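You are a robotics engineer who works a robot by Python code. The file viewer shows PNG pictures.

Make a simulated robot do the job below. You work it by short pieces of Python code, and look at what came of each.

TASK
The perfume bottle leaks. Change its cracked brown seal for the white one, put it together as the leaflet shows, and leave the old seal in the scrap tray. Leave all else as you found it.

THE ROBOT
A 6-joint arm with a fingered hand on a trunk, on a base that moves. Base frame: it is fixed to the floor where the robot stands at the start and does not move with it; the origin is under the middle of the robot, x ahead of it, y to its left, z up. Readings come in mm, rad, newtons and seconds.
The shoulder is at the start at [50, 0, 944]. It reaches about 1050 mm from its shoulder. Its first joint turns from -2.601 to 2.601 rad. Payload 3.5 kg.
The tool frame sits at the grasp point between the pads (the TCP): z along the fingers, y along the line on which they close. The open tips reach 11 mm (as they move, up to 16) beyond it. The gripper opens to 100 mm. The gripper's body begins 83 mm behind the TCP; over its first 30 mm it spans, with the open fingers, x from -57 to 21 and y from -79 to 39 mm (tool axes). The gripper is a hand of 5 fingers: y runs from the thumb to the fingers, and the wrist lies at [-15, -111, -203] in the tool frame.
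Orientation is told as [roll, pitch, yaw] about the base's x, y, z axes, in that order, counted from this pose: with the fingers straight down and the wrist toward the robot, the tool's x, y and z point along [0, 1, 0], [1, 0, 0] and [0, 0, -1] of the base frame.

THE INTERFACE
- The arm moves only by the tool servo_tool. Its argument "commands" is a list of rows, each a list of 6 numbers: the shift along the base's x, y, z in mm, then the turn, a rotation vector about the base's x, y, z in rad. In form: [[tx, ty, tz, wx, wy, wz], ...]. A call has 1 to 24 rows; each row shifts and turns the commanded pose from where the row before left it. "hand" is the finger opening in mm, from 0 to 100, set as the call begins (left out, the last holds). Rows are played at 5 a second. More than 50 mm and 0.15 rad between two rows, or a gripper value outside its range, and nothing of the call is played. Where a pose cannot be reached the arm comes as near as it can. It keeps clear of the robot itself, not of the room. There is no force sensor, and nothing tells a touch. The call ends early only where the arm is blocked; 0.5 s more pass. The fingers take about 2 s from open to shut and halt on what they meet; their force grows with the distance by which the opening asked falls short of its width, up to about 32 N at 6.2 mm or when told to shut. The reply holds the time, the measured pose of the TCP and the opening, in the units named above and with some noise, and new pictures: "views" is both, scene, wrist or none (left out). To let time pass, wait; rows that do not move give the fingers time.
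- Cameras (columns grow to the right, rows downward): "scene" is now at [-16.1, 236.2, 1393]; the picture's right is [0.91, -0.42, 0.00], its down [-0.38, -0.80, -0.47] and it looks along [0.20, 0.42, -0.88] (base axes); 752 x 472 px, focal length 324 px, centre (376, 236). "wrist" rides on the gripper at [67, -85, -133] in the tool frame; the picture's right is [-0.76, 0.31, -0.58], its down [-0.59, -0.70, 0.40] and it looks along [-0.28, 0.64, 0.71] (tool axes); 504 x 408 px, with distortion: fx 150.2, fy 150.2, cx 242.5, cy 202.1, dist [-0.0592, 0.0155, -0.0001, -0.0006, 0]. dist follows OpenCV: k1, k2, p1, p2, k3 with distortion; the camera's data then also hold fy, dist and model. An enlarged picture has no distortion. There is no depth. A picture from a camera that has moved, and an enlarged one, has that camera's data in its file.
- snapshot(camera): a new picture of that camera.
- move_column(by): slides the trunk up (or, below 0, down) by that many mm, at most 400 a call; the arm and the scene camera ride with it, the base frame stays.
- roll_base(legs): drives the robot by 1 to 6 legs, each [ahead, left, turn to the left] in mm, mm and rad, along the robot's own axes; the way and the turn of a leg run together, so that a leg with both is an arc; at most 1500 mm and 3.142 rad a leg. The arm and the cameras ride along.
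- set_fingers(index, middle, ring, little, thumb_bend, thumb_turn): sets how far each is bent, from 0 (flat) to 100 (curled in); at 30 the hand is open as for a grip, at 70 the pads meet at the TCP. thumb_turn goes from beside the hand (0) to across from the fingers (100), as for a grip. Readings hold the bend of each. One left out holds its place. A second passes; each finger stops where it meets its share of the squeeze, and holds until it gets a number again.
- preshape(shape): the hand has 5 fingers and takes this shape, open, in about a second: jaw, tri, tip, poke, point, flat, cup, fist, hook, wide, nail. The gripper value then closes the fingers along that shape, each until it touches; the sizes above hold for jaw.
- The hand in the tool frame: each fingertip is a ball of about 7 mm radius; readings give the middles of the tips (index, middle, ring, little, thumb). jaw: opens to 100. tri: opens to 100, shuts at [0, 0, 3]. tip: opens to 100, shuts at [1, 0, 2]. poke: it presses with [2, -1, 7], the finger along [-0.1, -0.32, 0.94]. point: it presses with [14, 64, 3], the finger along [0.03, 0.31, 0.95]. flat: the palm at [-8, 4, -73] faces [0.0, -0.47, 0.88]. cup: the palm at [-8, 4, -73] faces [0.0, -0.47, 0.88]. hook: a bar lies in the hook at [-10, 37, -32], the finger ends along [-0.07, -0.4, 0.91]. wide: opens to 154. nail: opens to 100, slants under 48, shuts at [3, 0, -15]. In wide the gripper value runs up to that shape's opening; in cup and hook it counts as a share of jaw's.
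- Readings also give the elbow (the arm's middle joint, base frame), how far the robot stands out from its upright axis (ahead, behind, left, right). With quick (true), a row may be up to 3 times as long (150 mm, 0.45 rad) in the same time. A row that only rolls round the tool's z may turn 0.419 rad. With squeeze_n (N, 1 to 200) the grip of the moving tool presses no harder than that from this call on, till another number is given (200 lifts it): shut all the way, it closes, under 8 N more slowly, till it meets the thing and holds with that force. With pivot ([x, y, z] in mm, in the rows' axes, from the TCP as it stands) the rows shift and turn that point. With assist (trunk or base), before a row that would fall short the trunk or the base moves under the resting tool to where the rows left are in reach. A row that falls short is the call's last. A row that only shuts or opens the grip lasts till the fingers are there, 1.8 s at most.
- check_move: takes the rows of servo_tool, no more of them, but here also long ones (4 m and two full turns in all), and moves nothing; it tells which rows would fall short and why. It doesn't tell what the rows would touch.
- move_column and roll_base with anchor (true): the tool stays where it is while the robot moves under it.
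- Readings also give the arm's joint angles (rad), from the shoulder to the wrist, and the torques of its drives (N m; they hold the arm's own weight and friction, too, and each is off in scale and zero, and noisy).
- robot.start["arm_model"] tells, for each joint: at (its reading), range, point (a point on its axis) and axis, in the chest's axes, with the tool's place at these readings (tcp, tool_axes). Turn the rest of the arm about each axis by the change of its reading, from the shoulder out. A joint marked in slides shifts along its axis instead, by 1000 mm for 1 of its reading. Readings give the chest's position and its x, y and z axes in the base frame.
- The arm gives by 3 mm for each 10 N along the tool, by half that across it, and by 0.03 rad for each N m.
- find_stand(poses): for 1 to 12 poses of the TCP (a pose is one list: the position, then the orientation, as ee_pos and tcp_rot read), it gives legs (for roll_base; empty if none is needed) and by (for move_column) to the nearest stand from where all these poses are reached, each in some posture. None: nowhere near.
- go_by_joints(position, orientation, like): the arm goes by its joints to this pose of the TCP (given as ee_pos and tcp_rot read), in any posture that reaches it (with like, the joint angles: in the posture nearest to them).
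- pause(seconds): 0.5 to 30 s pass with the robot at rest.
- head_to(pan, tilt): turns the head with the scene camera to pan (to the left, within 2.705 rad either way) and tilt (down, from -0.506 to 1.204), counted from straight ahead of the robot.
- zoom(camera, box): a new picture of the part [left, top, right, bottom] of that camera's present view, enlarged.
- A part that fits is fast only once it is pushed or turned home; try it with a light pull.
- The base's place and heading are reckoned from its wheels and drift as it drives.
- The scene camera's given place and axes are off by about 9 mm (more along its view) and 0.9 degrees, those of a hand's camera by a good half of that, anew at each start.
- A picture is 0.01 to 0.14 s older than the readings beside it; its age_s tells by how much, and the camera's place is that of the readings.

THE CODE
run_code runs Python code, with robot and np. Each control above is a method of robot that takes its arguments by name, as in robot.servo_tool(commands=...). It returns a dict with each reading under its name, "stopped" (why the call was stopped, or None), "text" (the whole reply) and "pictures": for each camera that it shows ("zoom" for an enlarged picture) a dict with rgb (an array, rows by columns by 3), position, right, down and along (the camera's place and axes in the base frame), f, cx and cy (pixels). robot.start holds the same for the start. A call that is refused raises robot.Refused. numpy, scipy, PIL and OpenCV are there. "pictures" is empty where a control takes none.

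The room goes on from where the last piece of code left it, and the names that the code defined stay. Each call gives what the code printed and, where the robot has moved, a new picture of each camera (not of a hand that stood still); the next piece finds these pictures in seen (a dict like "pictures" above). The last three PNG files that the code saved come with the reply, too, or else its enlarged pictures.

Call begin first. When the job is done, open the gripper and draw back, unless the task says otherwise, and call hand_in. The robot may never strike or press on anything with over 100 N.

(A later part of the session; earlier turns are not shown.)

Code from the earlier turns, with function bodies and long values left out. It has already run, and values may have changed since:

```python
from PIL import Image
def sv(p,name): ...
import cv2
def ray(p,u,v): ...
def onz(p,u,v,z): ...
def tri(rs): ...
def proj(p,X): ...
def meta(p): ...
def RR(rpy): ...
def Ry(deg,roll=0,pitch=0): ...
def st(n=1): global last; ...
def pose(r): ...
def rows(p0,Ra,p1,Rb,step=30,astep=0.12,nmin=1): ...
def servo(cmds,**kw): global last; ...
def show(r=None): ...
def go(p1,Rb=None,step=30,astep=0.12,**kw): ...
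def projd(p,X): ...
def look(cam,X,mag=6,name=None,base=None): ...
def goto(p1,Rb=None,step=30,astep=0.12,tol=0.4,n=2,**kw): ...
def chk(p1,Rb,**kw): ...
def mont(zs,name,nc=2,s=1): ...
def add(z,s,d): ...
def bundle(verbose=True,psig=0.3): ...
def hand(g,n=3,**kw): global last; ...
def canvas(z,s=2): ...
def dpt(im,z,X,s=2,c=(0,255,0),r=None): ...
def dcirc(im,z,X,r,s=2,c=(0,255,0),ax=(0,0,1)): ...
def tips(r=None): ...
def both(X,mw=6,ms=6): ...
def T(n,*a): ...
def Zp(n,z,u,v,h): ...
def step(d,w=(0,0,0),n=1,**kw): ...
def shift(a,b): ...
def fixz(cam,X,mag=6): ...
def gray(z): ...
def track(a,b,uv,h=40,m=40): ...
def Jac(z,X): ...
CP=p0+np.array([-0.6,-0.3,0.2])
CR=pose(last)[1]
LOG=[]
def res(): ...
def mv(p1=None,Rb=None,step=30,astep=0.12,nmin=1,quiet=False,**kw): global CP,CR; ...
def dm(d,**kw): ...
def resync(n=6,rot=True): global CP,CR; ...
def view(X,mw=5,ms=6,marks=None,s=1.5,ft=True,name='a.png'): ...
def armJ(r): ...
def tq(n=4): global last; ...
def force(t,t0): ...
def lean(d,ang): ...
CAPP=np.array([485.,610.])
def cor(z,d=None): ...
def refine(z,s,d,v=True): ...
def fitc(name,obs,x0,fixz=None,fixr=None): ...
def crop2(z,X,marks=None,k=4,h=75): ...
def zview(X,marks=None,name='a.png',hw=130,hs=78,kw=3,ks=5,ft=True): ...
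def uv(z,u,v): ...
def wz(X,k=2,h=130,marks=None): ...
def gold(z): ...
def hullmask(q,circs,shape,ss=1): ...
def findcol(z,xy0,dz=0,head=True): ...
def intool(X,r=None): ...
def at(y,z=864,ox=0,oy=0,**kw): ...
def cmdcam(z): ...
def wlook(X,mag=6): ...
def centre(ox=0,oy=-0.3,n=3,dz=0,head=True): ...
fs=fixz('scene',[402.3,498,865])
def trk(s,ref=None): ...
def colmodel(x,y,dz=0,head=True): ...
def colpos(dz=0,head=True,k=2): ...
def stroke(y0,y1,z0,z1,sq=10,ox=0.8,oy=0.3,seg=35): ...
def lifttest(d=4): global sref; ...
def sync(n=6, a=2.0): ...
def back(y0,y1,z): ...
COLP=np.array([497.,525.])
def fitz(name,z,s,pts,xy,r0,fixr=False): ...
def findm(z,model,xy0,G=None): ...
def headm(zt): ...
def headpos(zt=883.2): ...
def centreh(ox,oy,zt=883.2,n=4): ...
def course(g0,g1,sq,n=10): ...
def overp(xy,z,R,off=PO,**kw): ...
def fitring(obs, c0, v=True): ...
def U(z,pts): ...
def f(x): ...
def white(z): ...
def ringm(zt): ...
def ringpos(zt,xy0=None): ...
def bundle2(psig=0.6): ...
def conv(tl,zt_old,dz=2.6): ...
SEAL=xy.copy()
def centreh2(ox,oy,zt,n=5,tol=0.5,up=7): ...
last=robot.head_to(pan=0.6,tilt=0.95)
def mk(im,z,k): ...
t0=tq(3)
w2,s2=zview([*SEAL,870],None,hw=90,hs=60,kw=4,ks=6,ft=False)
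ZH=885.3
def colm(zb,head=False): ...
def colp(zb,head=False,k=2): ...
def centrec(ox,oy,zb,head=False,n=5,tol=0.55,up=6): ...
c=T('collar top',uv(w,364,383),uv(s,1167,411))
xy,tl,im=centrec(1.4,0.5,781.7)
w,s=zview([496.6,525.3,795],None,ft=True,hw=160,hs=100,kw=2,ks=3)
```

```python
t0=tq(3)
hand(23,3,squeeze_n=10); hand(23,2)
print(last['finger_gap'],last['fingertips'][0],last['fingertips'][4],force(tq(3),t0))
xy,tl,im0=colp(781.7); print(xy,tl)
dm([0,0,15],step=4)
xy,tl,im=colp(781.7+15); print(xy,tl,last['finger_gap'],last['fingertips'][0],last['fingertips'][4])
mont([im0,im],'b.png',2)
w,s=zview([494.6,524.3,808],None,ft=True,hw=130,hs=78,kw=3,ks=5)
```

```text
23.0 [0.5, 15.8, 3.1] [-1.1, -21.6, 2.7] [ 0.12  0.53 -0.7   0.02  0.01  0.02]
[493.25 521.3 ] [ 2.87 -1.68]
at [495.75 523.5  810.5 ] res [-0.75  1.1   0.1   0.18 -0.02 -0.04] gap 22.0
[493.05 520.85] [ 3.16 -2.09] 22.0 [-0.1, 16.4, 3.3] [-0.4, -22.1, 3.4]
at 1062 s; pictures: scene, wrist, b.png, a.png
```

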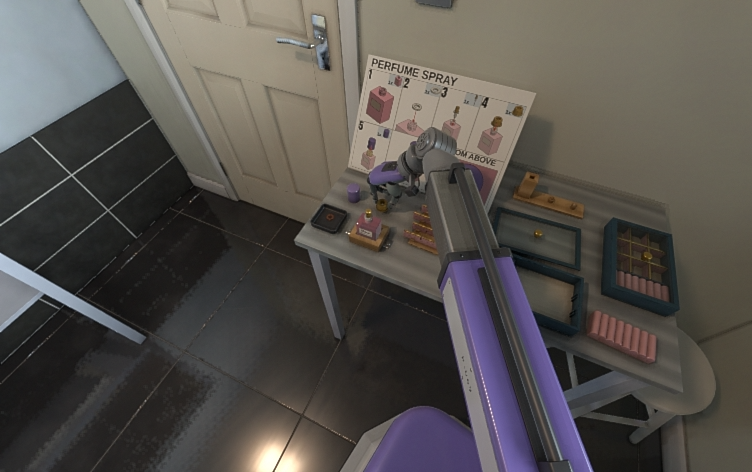

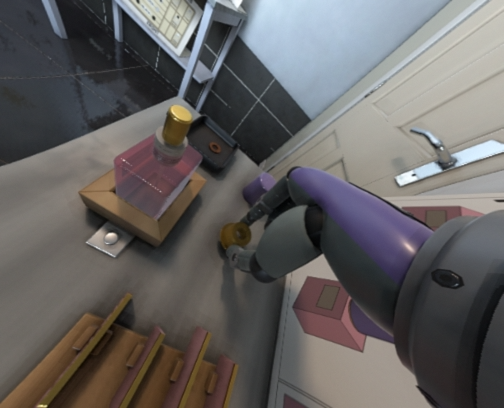

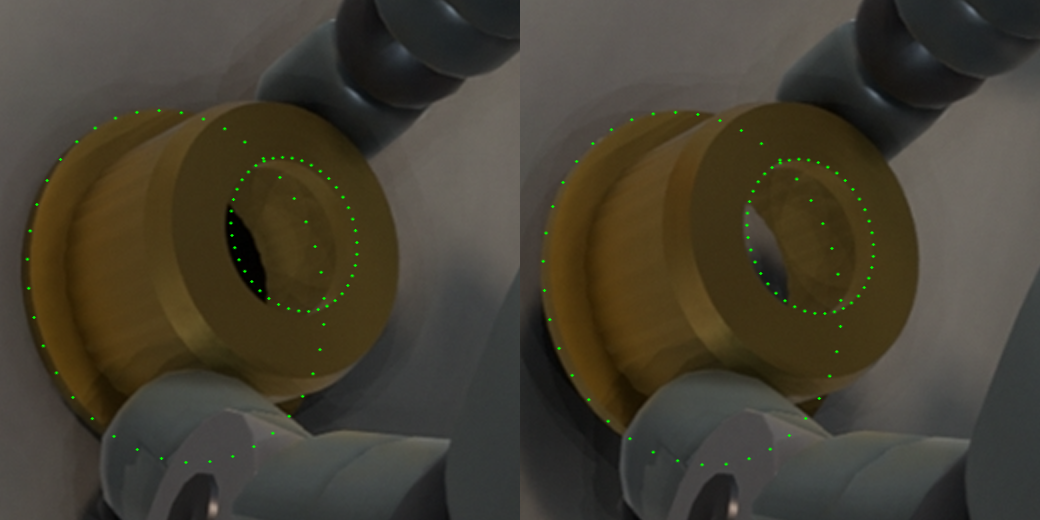

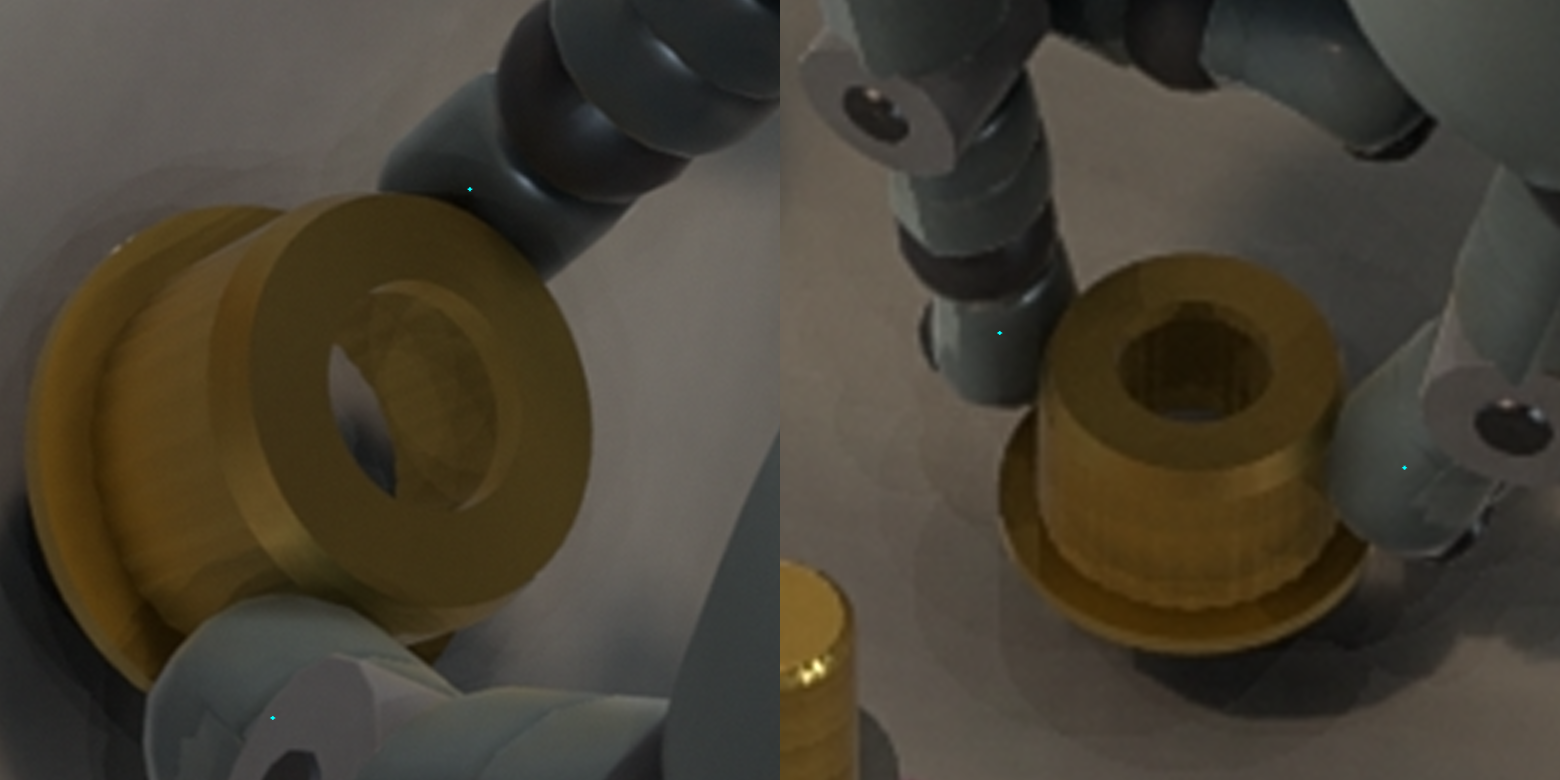

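```python
dm([0,0,-15.3],step=4)
hand(32,2); hand(42,3)
dm([0,0,0.3],quiet=True)
xy,tl,im=centrec(0.7,0.3,781.2,tol=0.5)
hand(24,3,squeeze_n=10); hand(24,2)
print(last['finger_gap'],last['fingertips'][0],last['fingertips'][4])
xy,tl,im0=colp(781.2); print(xy,tl)
mont([im,im0],'b.png',2)
```

```text
at [495.75 523.5  795.2 ] res [-0.55  0.5   0.3   0.18 -0.02 -0.04] gap 22.0
collar [493.55 521.65] [ 2.51 -1.4 ] [495.75 523.5  795.5 ]
collar [492.94 520.39] [ 1.72 -0.99] [494.44 521.69 795.5 ]
collar [493.21 520.17] [ 0.78 -0.36] [493.91 520.67 795.5 ]
collar [492.94 520.56] [0.91 0.53] [493.94 520.21 795.5 ]
26.9 [-0.1, 20.0, 3.0] [0.4, -18.4, 2.6]
[491.44 522.56] [2.01 2.78]
at 1073 s; pictures: scene, wrist, b.png
```

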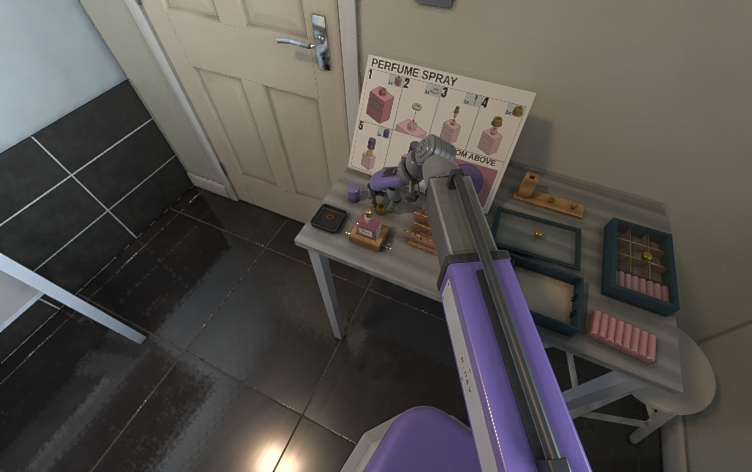

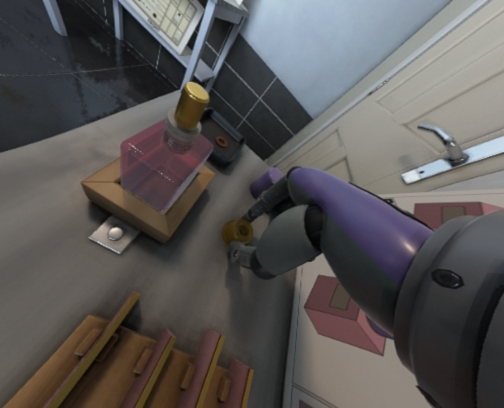

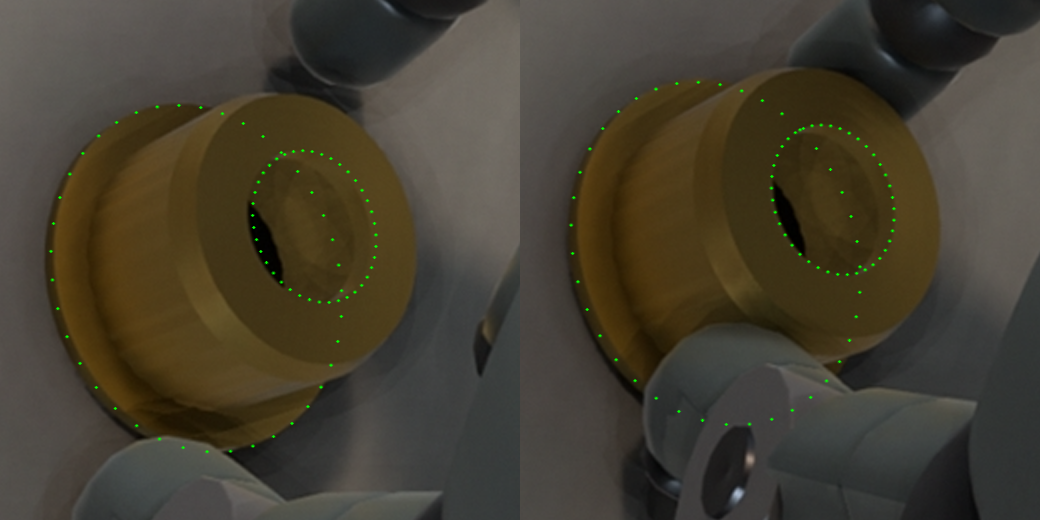

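```python
dm([0,0,12],step=4)
xy,tl,im0=colp(781.2+12); print(xy,tl,last['finger_gap'],last['fingertips'][0],last['fingertips'][4])
st();st()
xy,tl,im1=colp(781.2+12); print(xy,tl)
DZ=CP[2]-(781.2+12); print(DZ)
if abs(tl[0]-2)<1.3:
    LOG.clear()
    mv([CP[0],CP[1],925],step=20)
    mv([450,510,925],step=20)
    overp([402.2,497.6],925,Ry(101),off=(1.8,2.2),step=20)
    dm([0,0,-15],step=5)
    xy,tl,im2=colp(CP[2]-DZ); print(xy,tl)
    w,s=zview([402,497.5,890],None,ft=False,hw=130,hs=90,kw=3,ks=4)
    print(w['crop'],s['crop'])
```

```text
at [493.94 520.21 807.5 ] res [-0.14  1.79  1.6   0.18 -0.02 -0.04] gap 25.9
[491.44 522.71] [1.98 2.93] 25.9 [0.2, 20.5, 3.8] [-0.2, -16.7, 3.2]
[491.44 522.71] [1.98 2.93]
14.299999999999955
at [493.94 520.21 925.  ] res [-0.84  1.29  1.4   0.18 -0.02 -0.04] gap 25.9
at [450. 510. 925.] res [-1.2   1.2   1.1   0.18 -0.02 -0.04] gap 25.9
at [404.39 495.78 925.  ] res [-1.09 -1.48  0.2   0.2  -0.14 -0.05] gap 25.9
at [404.39 495.78 910.  ] res [-0.69  1.02  1.2   0.18 -0.02 -0.04] gap 25.9
[401.54 498.28] [2.32 3.  ]
((np.int64(361), np.int64(257)), 3, 0) ((np.int64(1145), np.int64(559)), 4, 780)
at 1080 s; pictures: scene, wrist, a.png
```

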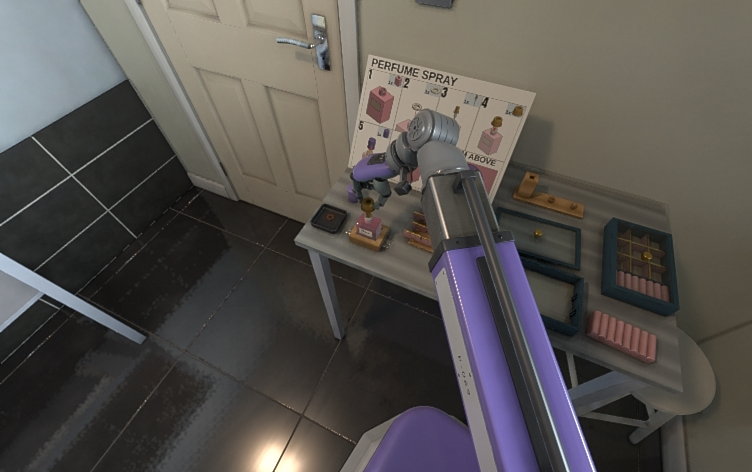

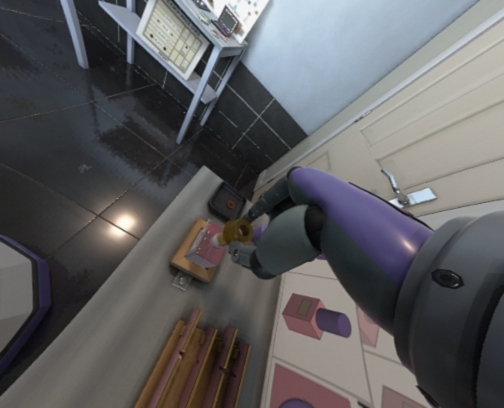

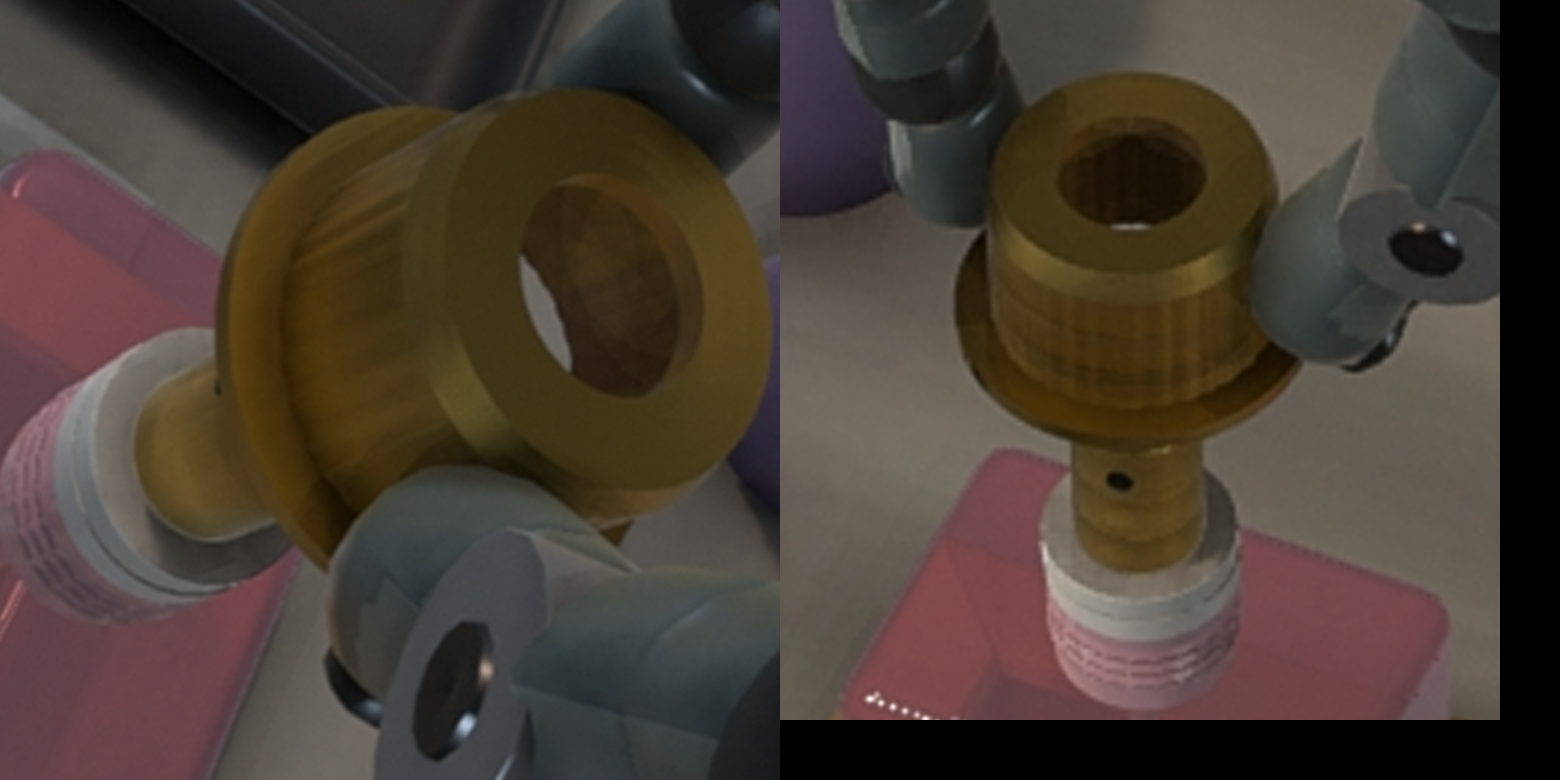

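```python
ct=T('collar top',uv(w,612,285),uv(s,1132,172))
from scipy.optimize import least_squares
def circfit(z,pts,r,h):
    P=np.array([onz(cor(z),*uv(z,u,v)[1:],h)[:2] for u,v in pts])
    f=lambda c: np.linalg.norm(P-c,axis=1)-r
    o=least_squares(f,P.mean(0)*0+[402,497.5]); return o.x,np.round(o.fun,2)
print('pump flange top w',circfit(w,[(190,328),(140,340),(102,380),(91,430),(103,490),(140,548),(190,580),(230,582)],9.5,866.6))
print('pump flange top s',circfit(s,[(1041,530),(1052,570),(1090,596),(1140,603),(1195,590),(1232,555),(1238,525),(1222,484),(1058,487)],9.5,866.6))
for h in (895,896,897):
    print(h,'collar flange w',circfit(w,[(400,106),(330,125),(270,170),(228,240),(216,320),(222,400),(250,480),(300,550)],17,h+0.5))
    print(h,'collar flange s',circfit(s,[(954,310),(965,360),(1000,405),(1060,435),(1130,446),(1200,435),(1260,405),(1297,365)],17,h))
for h in (914,915,916):
    Zp('w',*uv(w,612,285),h); Zp('s',*uv(s,1132,172),h)
```

```text
collar top [401.17 497.08 917.03] [0.1 0.1]
pump flange top w (array([400.46, 497.42]), array([-0.31,  0.1 ,  0.33,  0.1 , -0.27, -0.23,  0.1 ,  0.13]))
pump flange top s (array([400.82, 497.34]), array([-0.06,  0.29,  0.1 , -0.2 , -0.06,  0.08,  0.02,  0.12, -0.09]))
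895 collar flange w (array([401.54, 498.64]), array([ 0.38, -0.01, -0.1 , -0.03, -0.21, -0.03,  0.16,  0.27]))
895 collar flange s (array([403.59, 499.27]), array([-0.2 , -0.07,  0.16,  0.02,  0.03, -0.05, -0.06, -0.09]))
896 collar flange w (array([401.33, 498.05]), array([ 0.32, -0.03, -0.09, -0.  , -0.18, -0.02,  0.13,  0.21]))
896 collar flange s (array([402.93, 498.76]), array([-0.22, -0.08,  0.17,  0.03,  0.04, -0.05, -0.06, -0.11]))
897 collar flange w (array([401.13, 497.45]), array([ 0.26, -0.05, -0.07,  0.02, -0.16, -0.02,  0.11,  0.15]))
897 collar flange s (array([402.28, 498.24]), array([-0.25, -0.09,  0.17,  0.04,  0.05, -0.05, -0.07, -0.14]))
w [402.28 499.2  914.  ]
s [403.46 498.88 914.  ]
w [401.88 498.45 915.  ]
s [402.74 498.33 915.  ]
w [401.49 497.7  916.  ]
s [402.02 497.78 916.  ]
at 1080 s; pictures: none, as the robot has not moved
```

```python
dm([-0.55,0.3,-12],step=4)
t0=tq(3)
dm([0,0,-14],step=3.5); print(force(tq(2),t0))
w,s=zview([402,497.5,876],None,ft=False,hw=130,hs=90,kw=3,ks=4)
print(w['crop'],s['crop'])
```

```text
at [403.84 496.08 898.  ] res [-1.84  0.82  0.9   0.18 -0.02  0.07] gap 25.9
at [403.84 496.08 884.  ] res [-1.64  0.62  2.1   0.18 -0.02 -0.04] gap 25.9
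[-0.48 -0.22 -0.05 -0.03 -0.06 -0.03]
((np.int64(362), np.int64(260)), 3, 0) ((np.int64(1145), np.int64(561)), 4, 780)
at 1084 s; pictures: scene, wrist, a.png
```

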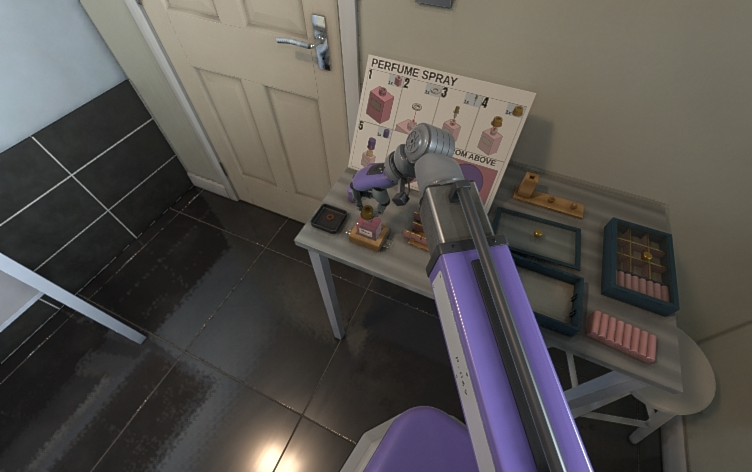

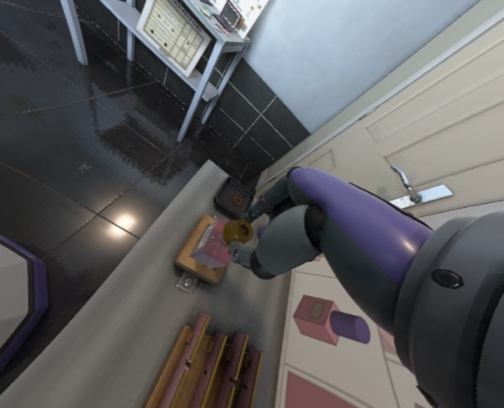

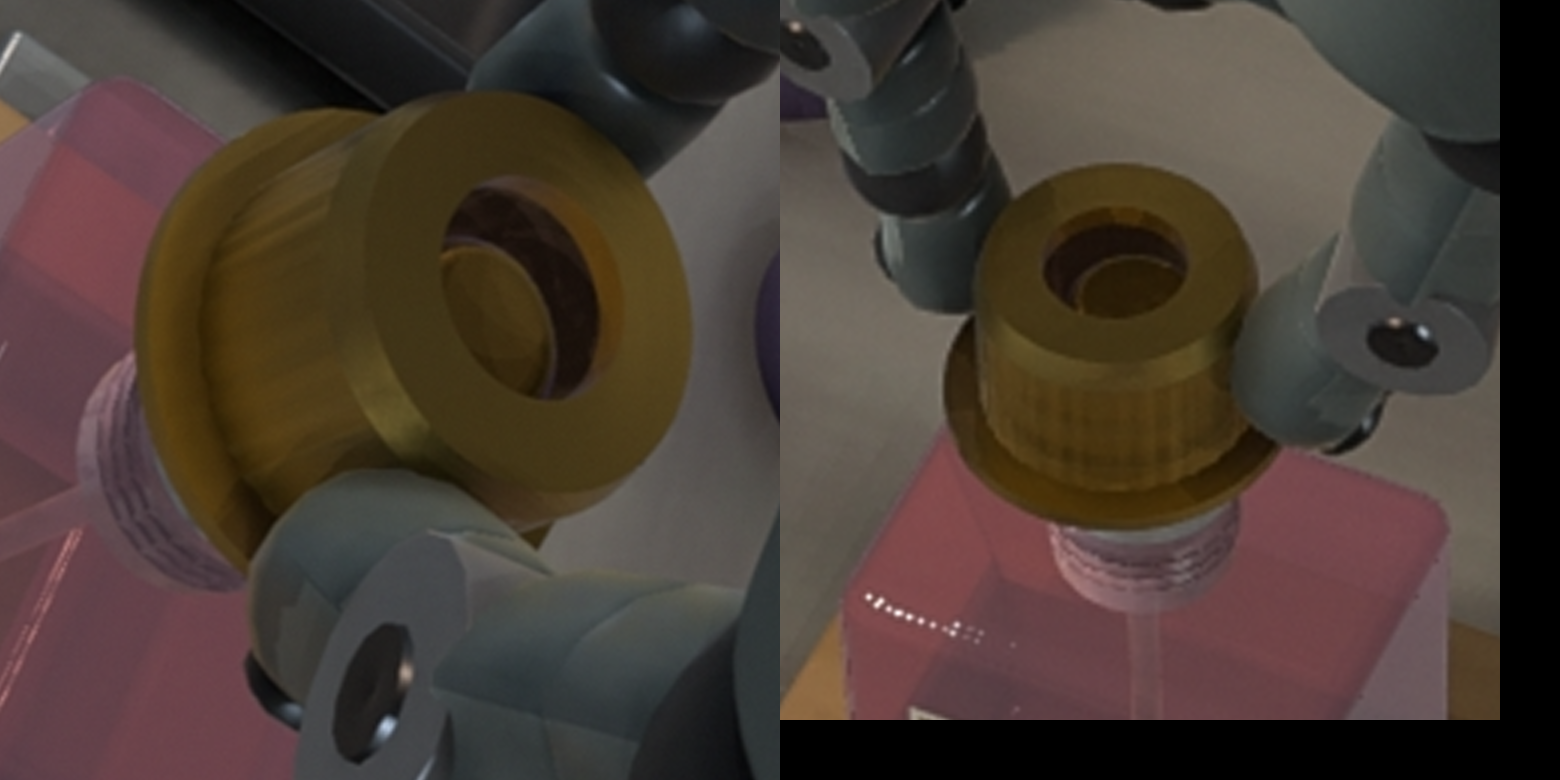

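```python
ct=T('collar top',uv(w,533,287),uv(s,1116,263))
def circfit(z,pts,r,h,x0=(402,497.5)):
    P=np.array([onz(cor(z),*uv(z,u,v)[1:],h)[:2] for u,v in pts])
    f=lambda c: np.linalg.norm(P-c,axis=1)-r
    o=least_squares(f,x0); return o.x,np.round(o.fun,2)
print('head w',circfit(w,[(450,247),(480,250),(515,270),(540,300),(553,335),(551,365),(540,388)],5.4,885.3))
print('head s',circfit(s,[(1079,300),(1085,280),(1105,262),(1135,257),(1160,263),(1180,278)],5.4,885.3))
print('neck w',circfit(w,[(77,455),(85,500),(110,545),(150,580),(195,592)],9.3,850))
print('neck s',circfit(s,[(1052,560),(1070,590),(1105,608),(1145,613),(1190,605),(1220,585),(1238,550)],9.3,850))
for h in (890,891,892):
    Zp('w',*uv(w,533,287),h); Zp('s',*uv(s,1116,263),h)
```

```text
collar top [399.74 498.49 892.45] [0.6 0.6]
head w (array([401.62, 499.19]), array([ 0.2 , -0.1 , -0.19,  0.  ,  0.21,  0.08, -0.13]))
head s (array([401.24, 497.57]), array([-0.24, -0.08,  0.19,  0.07, -0.09, -0.21]))
neck w (array([401.61, 498.76]), array([-0.01,  0.01, -0.02,  0.04, -0.03]))
neck s (array([400.99, 497.06]), array([-0.01,  0.18, -0.04, -0.18,  0.05,  0.09,  0.01]))
w [401.11 500.94 890.  ]
s [400.9  499.24 890.  ]
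w [400.72 500.19 891.  ]
s [400.22 498.72 891.  ]
w [400.32 499.44 892.  ]
s [399.53 498.19 892.  ]
at 1084 s; pictures: none, as the robot has not moved
```

```python
dm([0.9,-0.55,4],step=4); dm([0,0,-7],step=2.4); print(force(tq(2),t0))
w,s=zview([402,497.5,876],None,ft=False,hw=130,hs=90,kw=3,ks=4)
print(w['crop'],s['crop'])
```

```text
at [404.74 495.53 888.  ] res [ 0.66 -0.13 -0.4   0.18 -0.02 -0.04] gap 25.9
at [404.74 495.53 881.  ] res [-1.54 -0.13 -0.1   0.18 -0.02 -0.04] gap 25.9
[-0.44  0.12 -0.83  0.04 -0.04 -0.03]
((np.int64(361), np.int64(262)), 3, 0) ((np.int64(1145), np.int64(561)), 4, 780)
at 1087 s; pictures: scene, wrist, a.png
```

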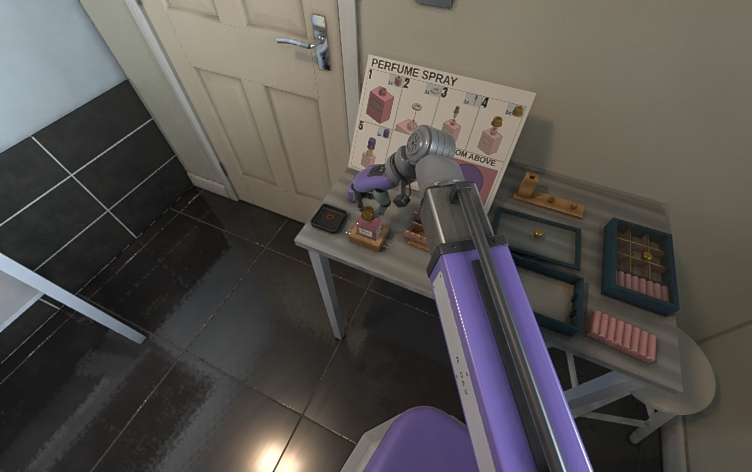

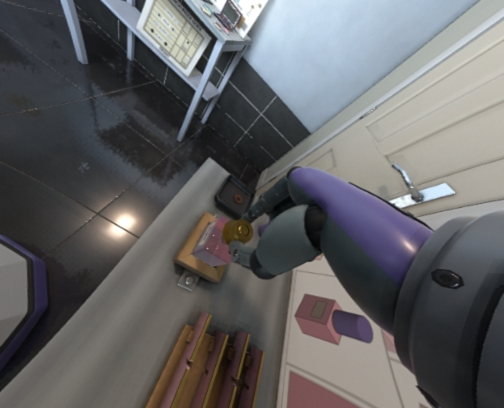

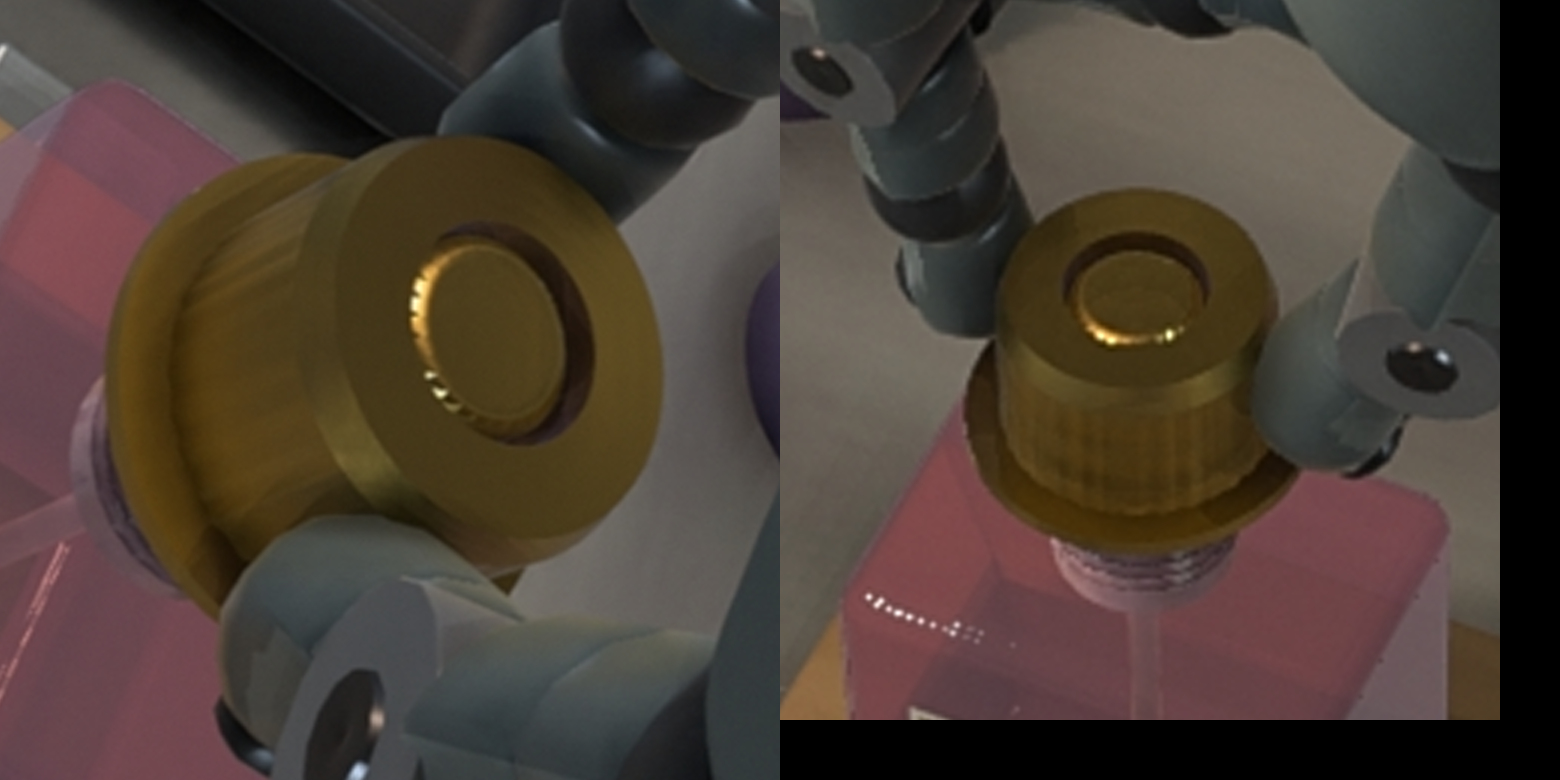

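```python
ims=[]
for d in (4,3,2,1.5):
    dm([0,0,-d],step=1.5); F=force(tq(2),t0); print(F,last['fingertips'][0],last['fingertips'][4])
    z=fs(); ims.append(z['rgb'][130:400,250:500])
    if F[2]<-3: break
mont(ims,'b.png',4,2)
w,s=zview([402,497.5,870],None,ft=False,hw=130,hs=90,kw=3,ks=4)
print(w['crop'],s['crop'])
```

```text
at [404.74 495.53 877.  ] res [ 0.16  1.37  0.3   0.18 -0.02 -0.04] gap 25.9
[-0.47 -0.01 -0.47  0.04 -0.03  0.01] [0.2, 20.5, 3.8] [-0.2, -16.7, 3.2]
at [404.74 495.53 874.  ] res [-1.04  0.57  1.7   0.18 -0.02 -0.04] gap 25.9
[-0.41 -0.45  0.44  0.02 -0.05 -0.01] [0.2, 20.5, 3.8] [-0.2, -16.7, 3.2]
at [404.74 495.53 872.  ] res [-1.54  1.07  1.4   0.18 -0.02 -0.04] gap 25.9
[-0.51 -0.35 -0.18  0.05 -0.03 -0.03] [0.2, 20.5, 3.8] [-0.2, -16.7, 3.2]
at [404.74 495.53 870.5 ] res [-1.14 -0.03  0.2   0.18 -0.02 -0.04] gap 25.9
[-0.79  0.56 -0.92  0.03 -0.07 -0.04] [0.2, 20.5, 3.8] [-0.2, -16.7, 3.2]
((np.int64(360), np.int64(263)), 3, 0) ((np.int64(1144), np.int64(561)), 4, 780)
at 1092 s; pictures: scene, wrist, b.png, a.png
```

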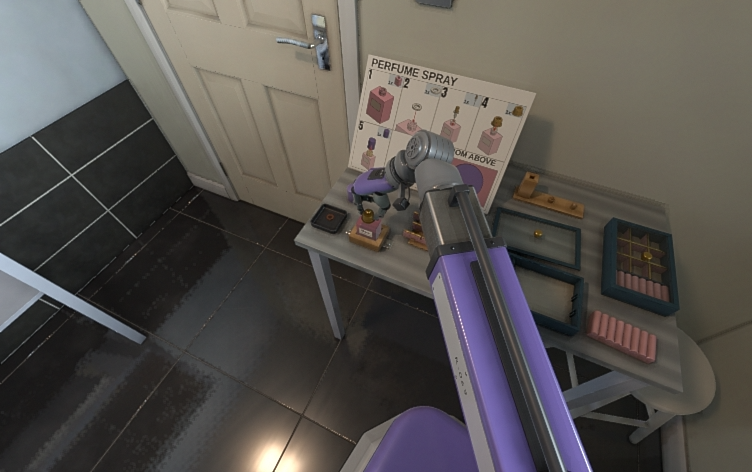

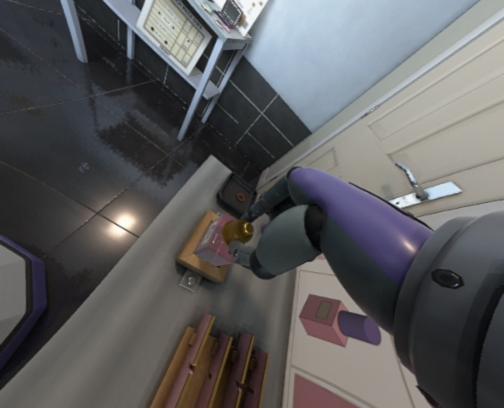

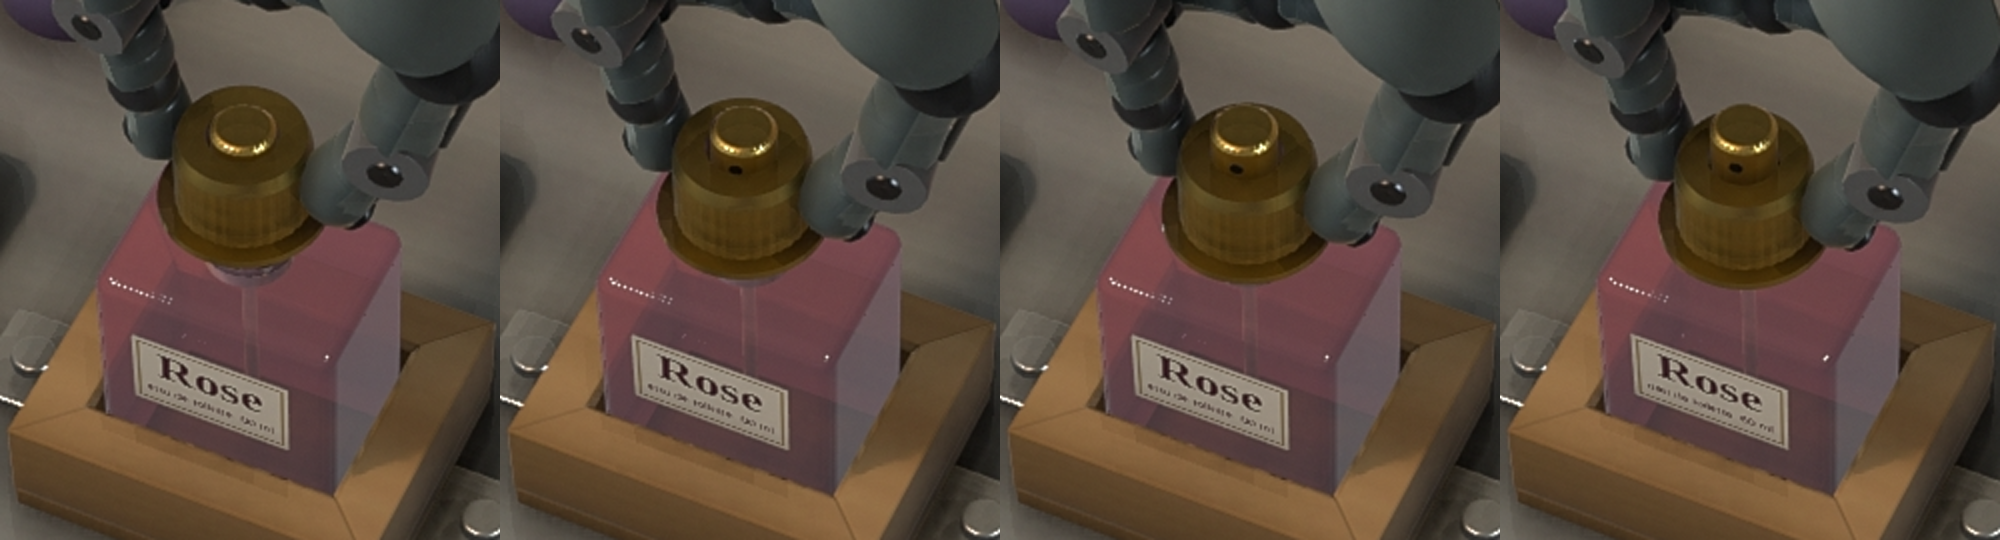

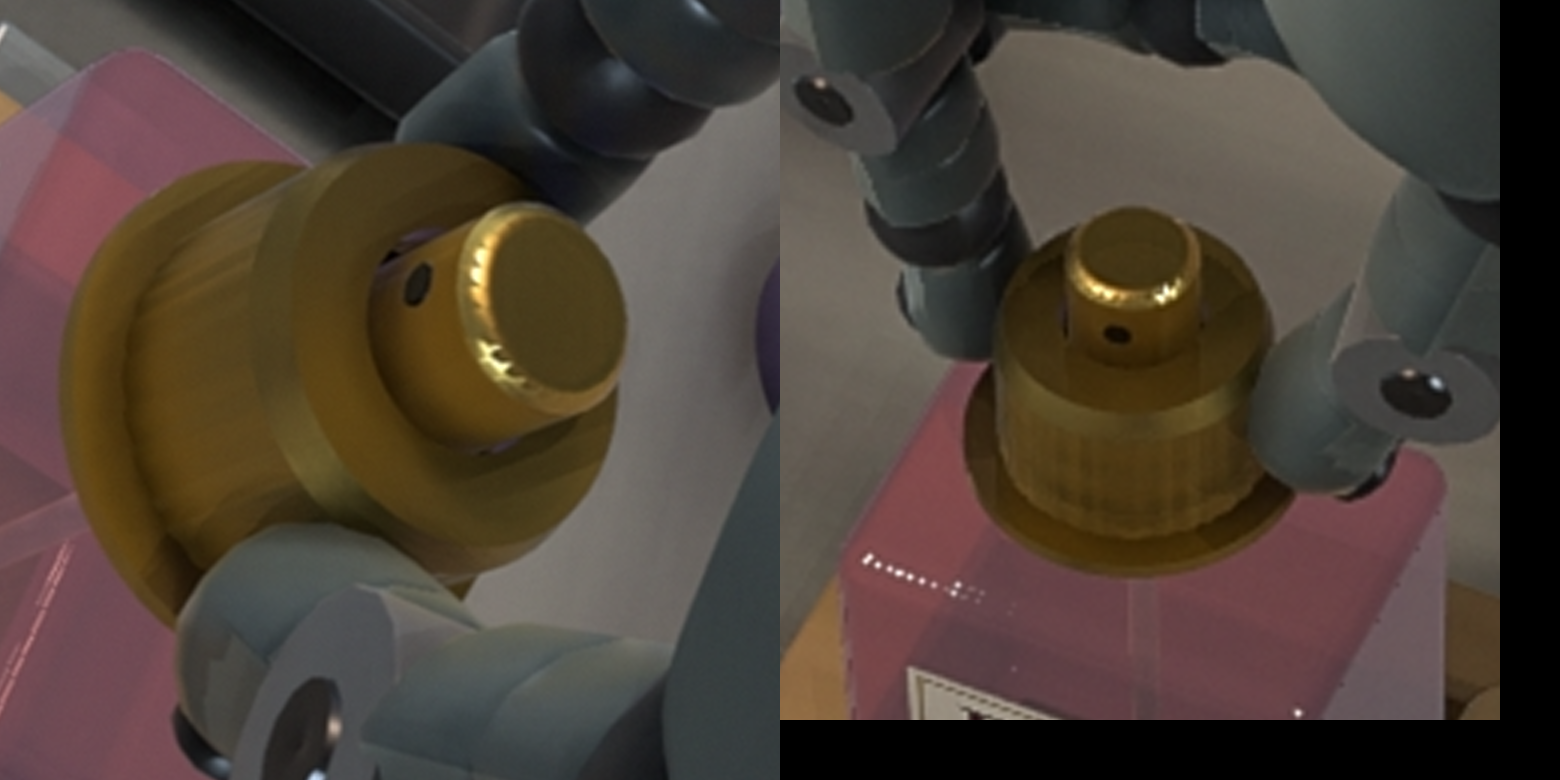

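```python
def hmeas(z=None):
    z=z or fs()
    G=gold(z); 
    sub=G[140:330,330:420]
    return z,sub
ims=[]
for d in (1.2,1.2,1.2):
    dm([0,0,-d],step=1.5); F=force(tq(3),t0); print(F,last['fingertips'][0],last['fingertips'][4])
    z=fs(); ims.append(z['rgb'][160:300,310:440])
    if F[2]<-2.5: break
mont(ims,'b.png',4,4)
```

```text
at [404.74 495.53 869.3 ] res [-0.54  0.07  1.7   0.18 -0.02 -0.04] gap 25.9
[-0.41 -0.28  0.8   0.05 -0.06 -0.02] [0.2, 20.5, 3.8] [-0.2, -16.7, 3.2]
at [404.74 495.53 868.1 ] res [-0.84  0.17  2.4   0.18 -0.02 -0.04] gap 25.9
[-1.14  0.44 -1.83  0.05 -0.02 -0.05] [0.2, 20.5, 3.8] [-0.2, -16.7, 3.2]
at [404.74 495.53 866.9 ] res [-1.24  0.37  2.    0.29 -0.   -0.04] gap 23.1
[-1.67 -0.24 -2.15  0.07 -0.04 -0.04] [1.3, 21.2, 3.6] [-0.2, -17.7, 3.5]
at 1098 s; pictures: scene, wrist
```

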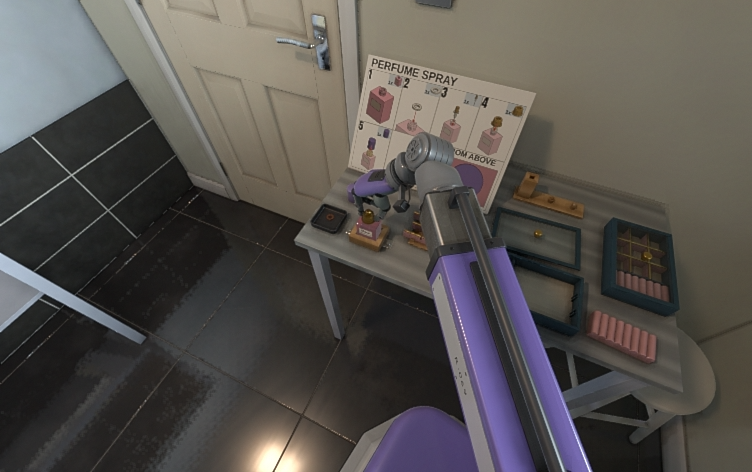

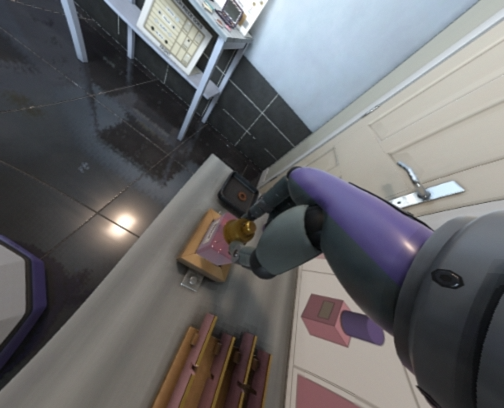

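```python
w,s=zview([402,497.5,870],None,ft=False,hw=130,hs=90,kw=3,ks=4)
def hpx(z=None,k=3):
    z=z or fs()
    G=cv2.GaussianBlur(cv2.resize(gold(z),None,fx=k,fy=k,interpolation=cv2.INTER_LINEAR),(0,0),1.5)
    u,v=(proj(cor(z),[401.3,497.5,870])*k).astype(int)
    sub=G[v-170:v+200,u-45:u+45]>0.5
    rows_=np.where(sub.sum(1)>10)[0]
    # main run
    d=np.where(np.diff(rows_)>12)[0]
    segs=np.split(rows_,d+1); sg=max(segs,key=len)
    return sg[-1]-sg[0],sg[0]+v-170,sg[-1]+v-170
print(hpx())
```

```text
(np.int64(280), np.int64(553), np.int64(833))
at 1098 s; pictures: a.png
```

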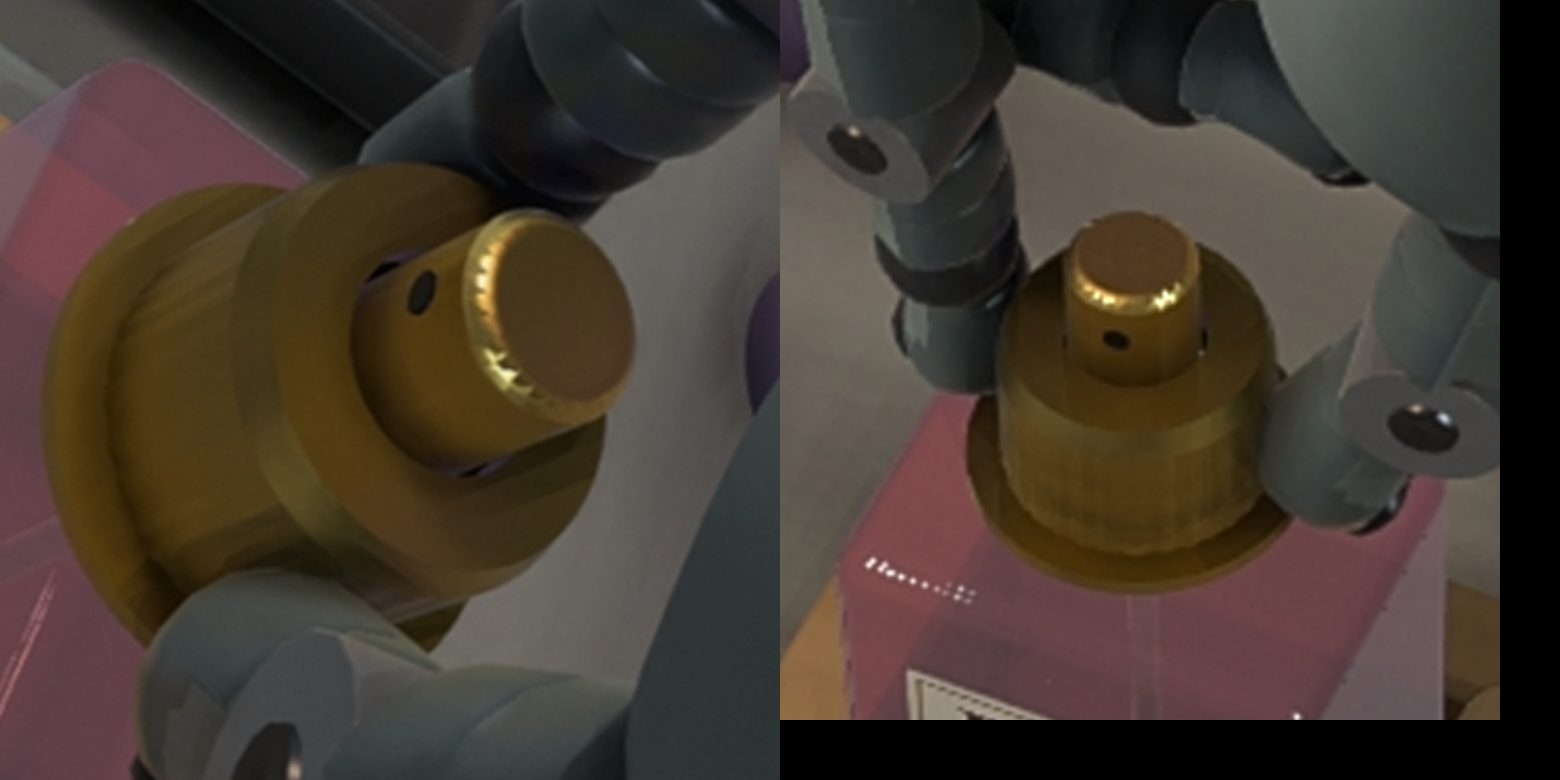

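```python
xy,tl,im=colp(857,True); print(xy,tl); ims=[im]
ox,oy=1.8,2.0
BC=(CP+CR[:,0]*ox+CR[:,1]*oy)[:2]; print(BC)
z0=CP[2]
for y in (70,38,6,-25):
    at(y,z0-(101-y)/360*2+0.3,ox,oy,astep=0.1,quiet=True); t=np.array(last['joint torques'])
    xy,tl,im=colp(857-(101-y)/180,True); ims.append(im)
    print(y,xy,tl,last['finger_gap'],last['fingertips'][0],last['fingertips'][4],t,LOG[-1])
    if last['finger_gap']<15 or abs(tl[0]-ox)>3.5: break
mont(ims,'c.png',3)
```

```text
[401.59 497.68] [2.68 2.71]
[402.59 497.15]
70 [401.75 497.66] [2.76 2.19] 20.9 [-0.2, 22.0, 4.5] [-1.1, -18.2, 2.9] [-2.98 21.2   0.31  4.54  0.69  1.05  0.11] [-1.2  -0.06  0.27  0.23 -0.02  0.02]
38 [402.77 497.65] [2.08 2.45] 20.9 [-0.2, 22.0, 4.5] [-1.2, -19.1, 2.5] [-2.69 19.97  1.01  5.45  0.17  1.    0.27] [-0.32  1.5   0.75 -0.02 -0.16 -0.13]
6 [402.79 497.8 ] [2.43 2.27] 20.9 [-0.2, 22.0, 4.5] [-1.2, -19.1, 2.5] [-3.13 20.54  0.19  5.23 -0.17  0.67  0.17] [ 0.51  1.35  1.23  0.02 -0.23  0.13]
-25 [403.01 496.37] [1.27 2.72] 20.9 [-0.2, 22.0, 4.5] [-1.2, -19.1, 2.5] [-2.27 21.85  0.43  4.25 -0.55  0.02  0.15] [-0.91  0.23  1.5  -0.02 -0.05  0.02]
at 1104 s; pictures: scene, wrist, c.png
```

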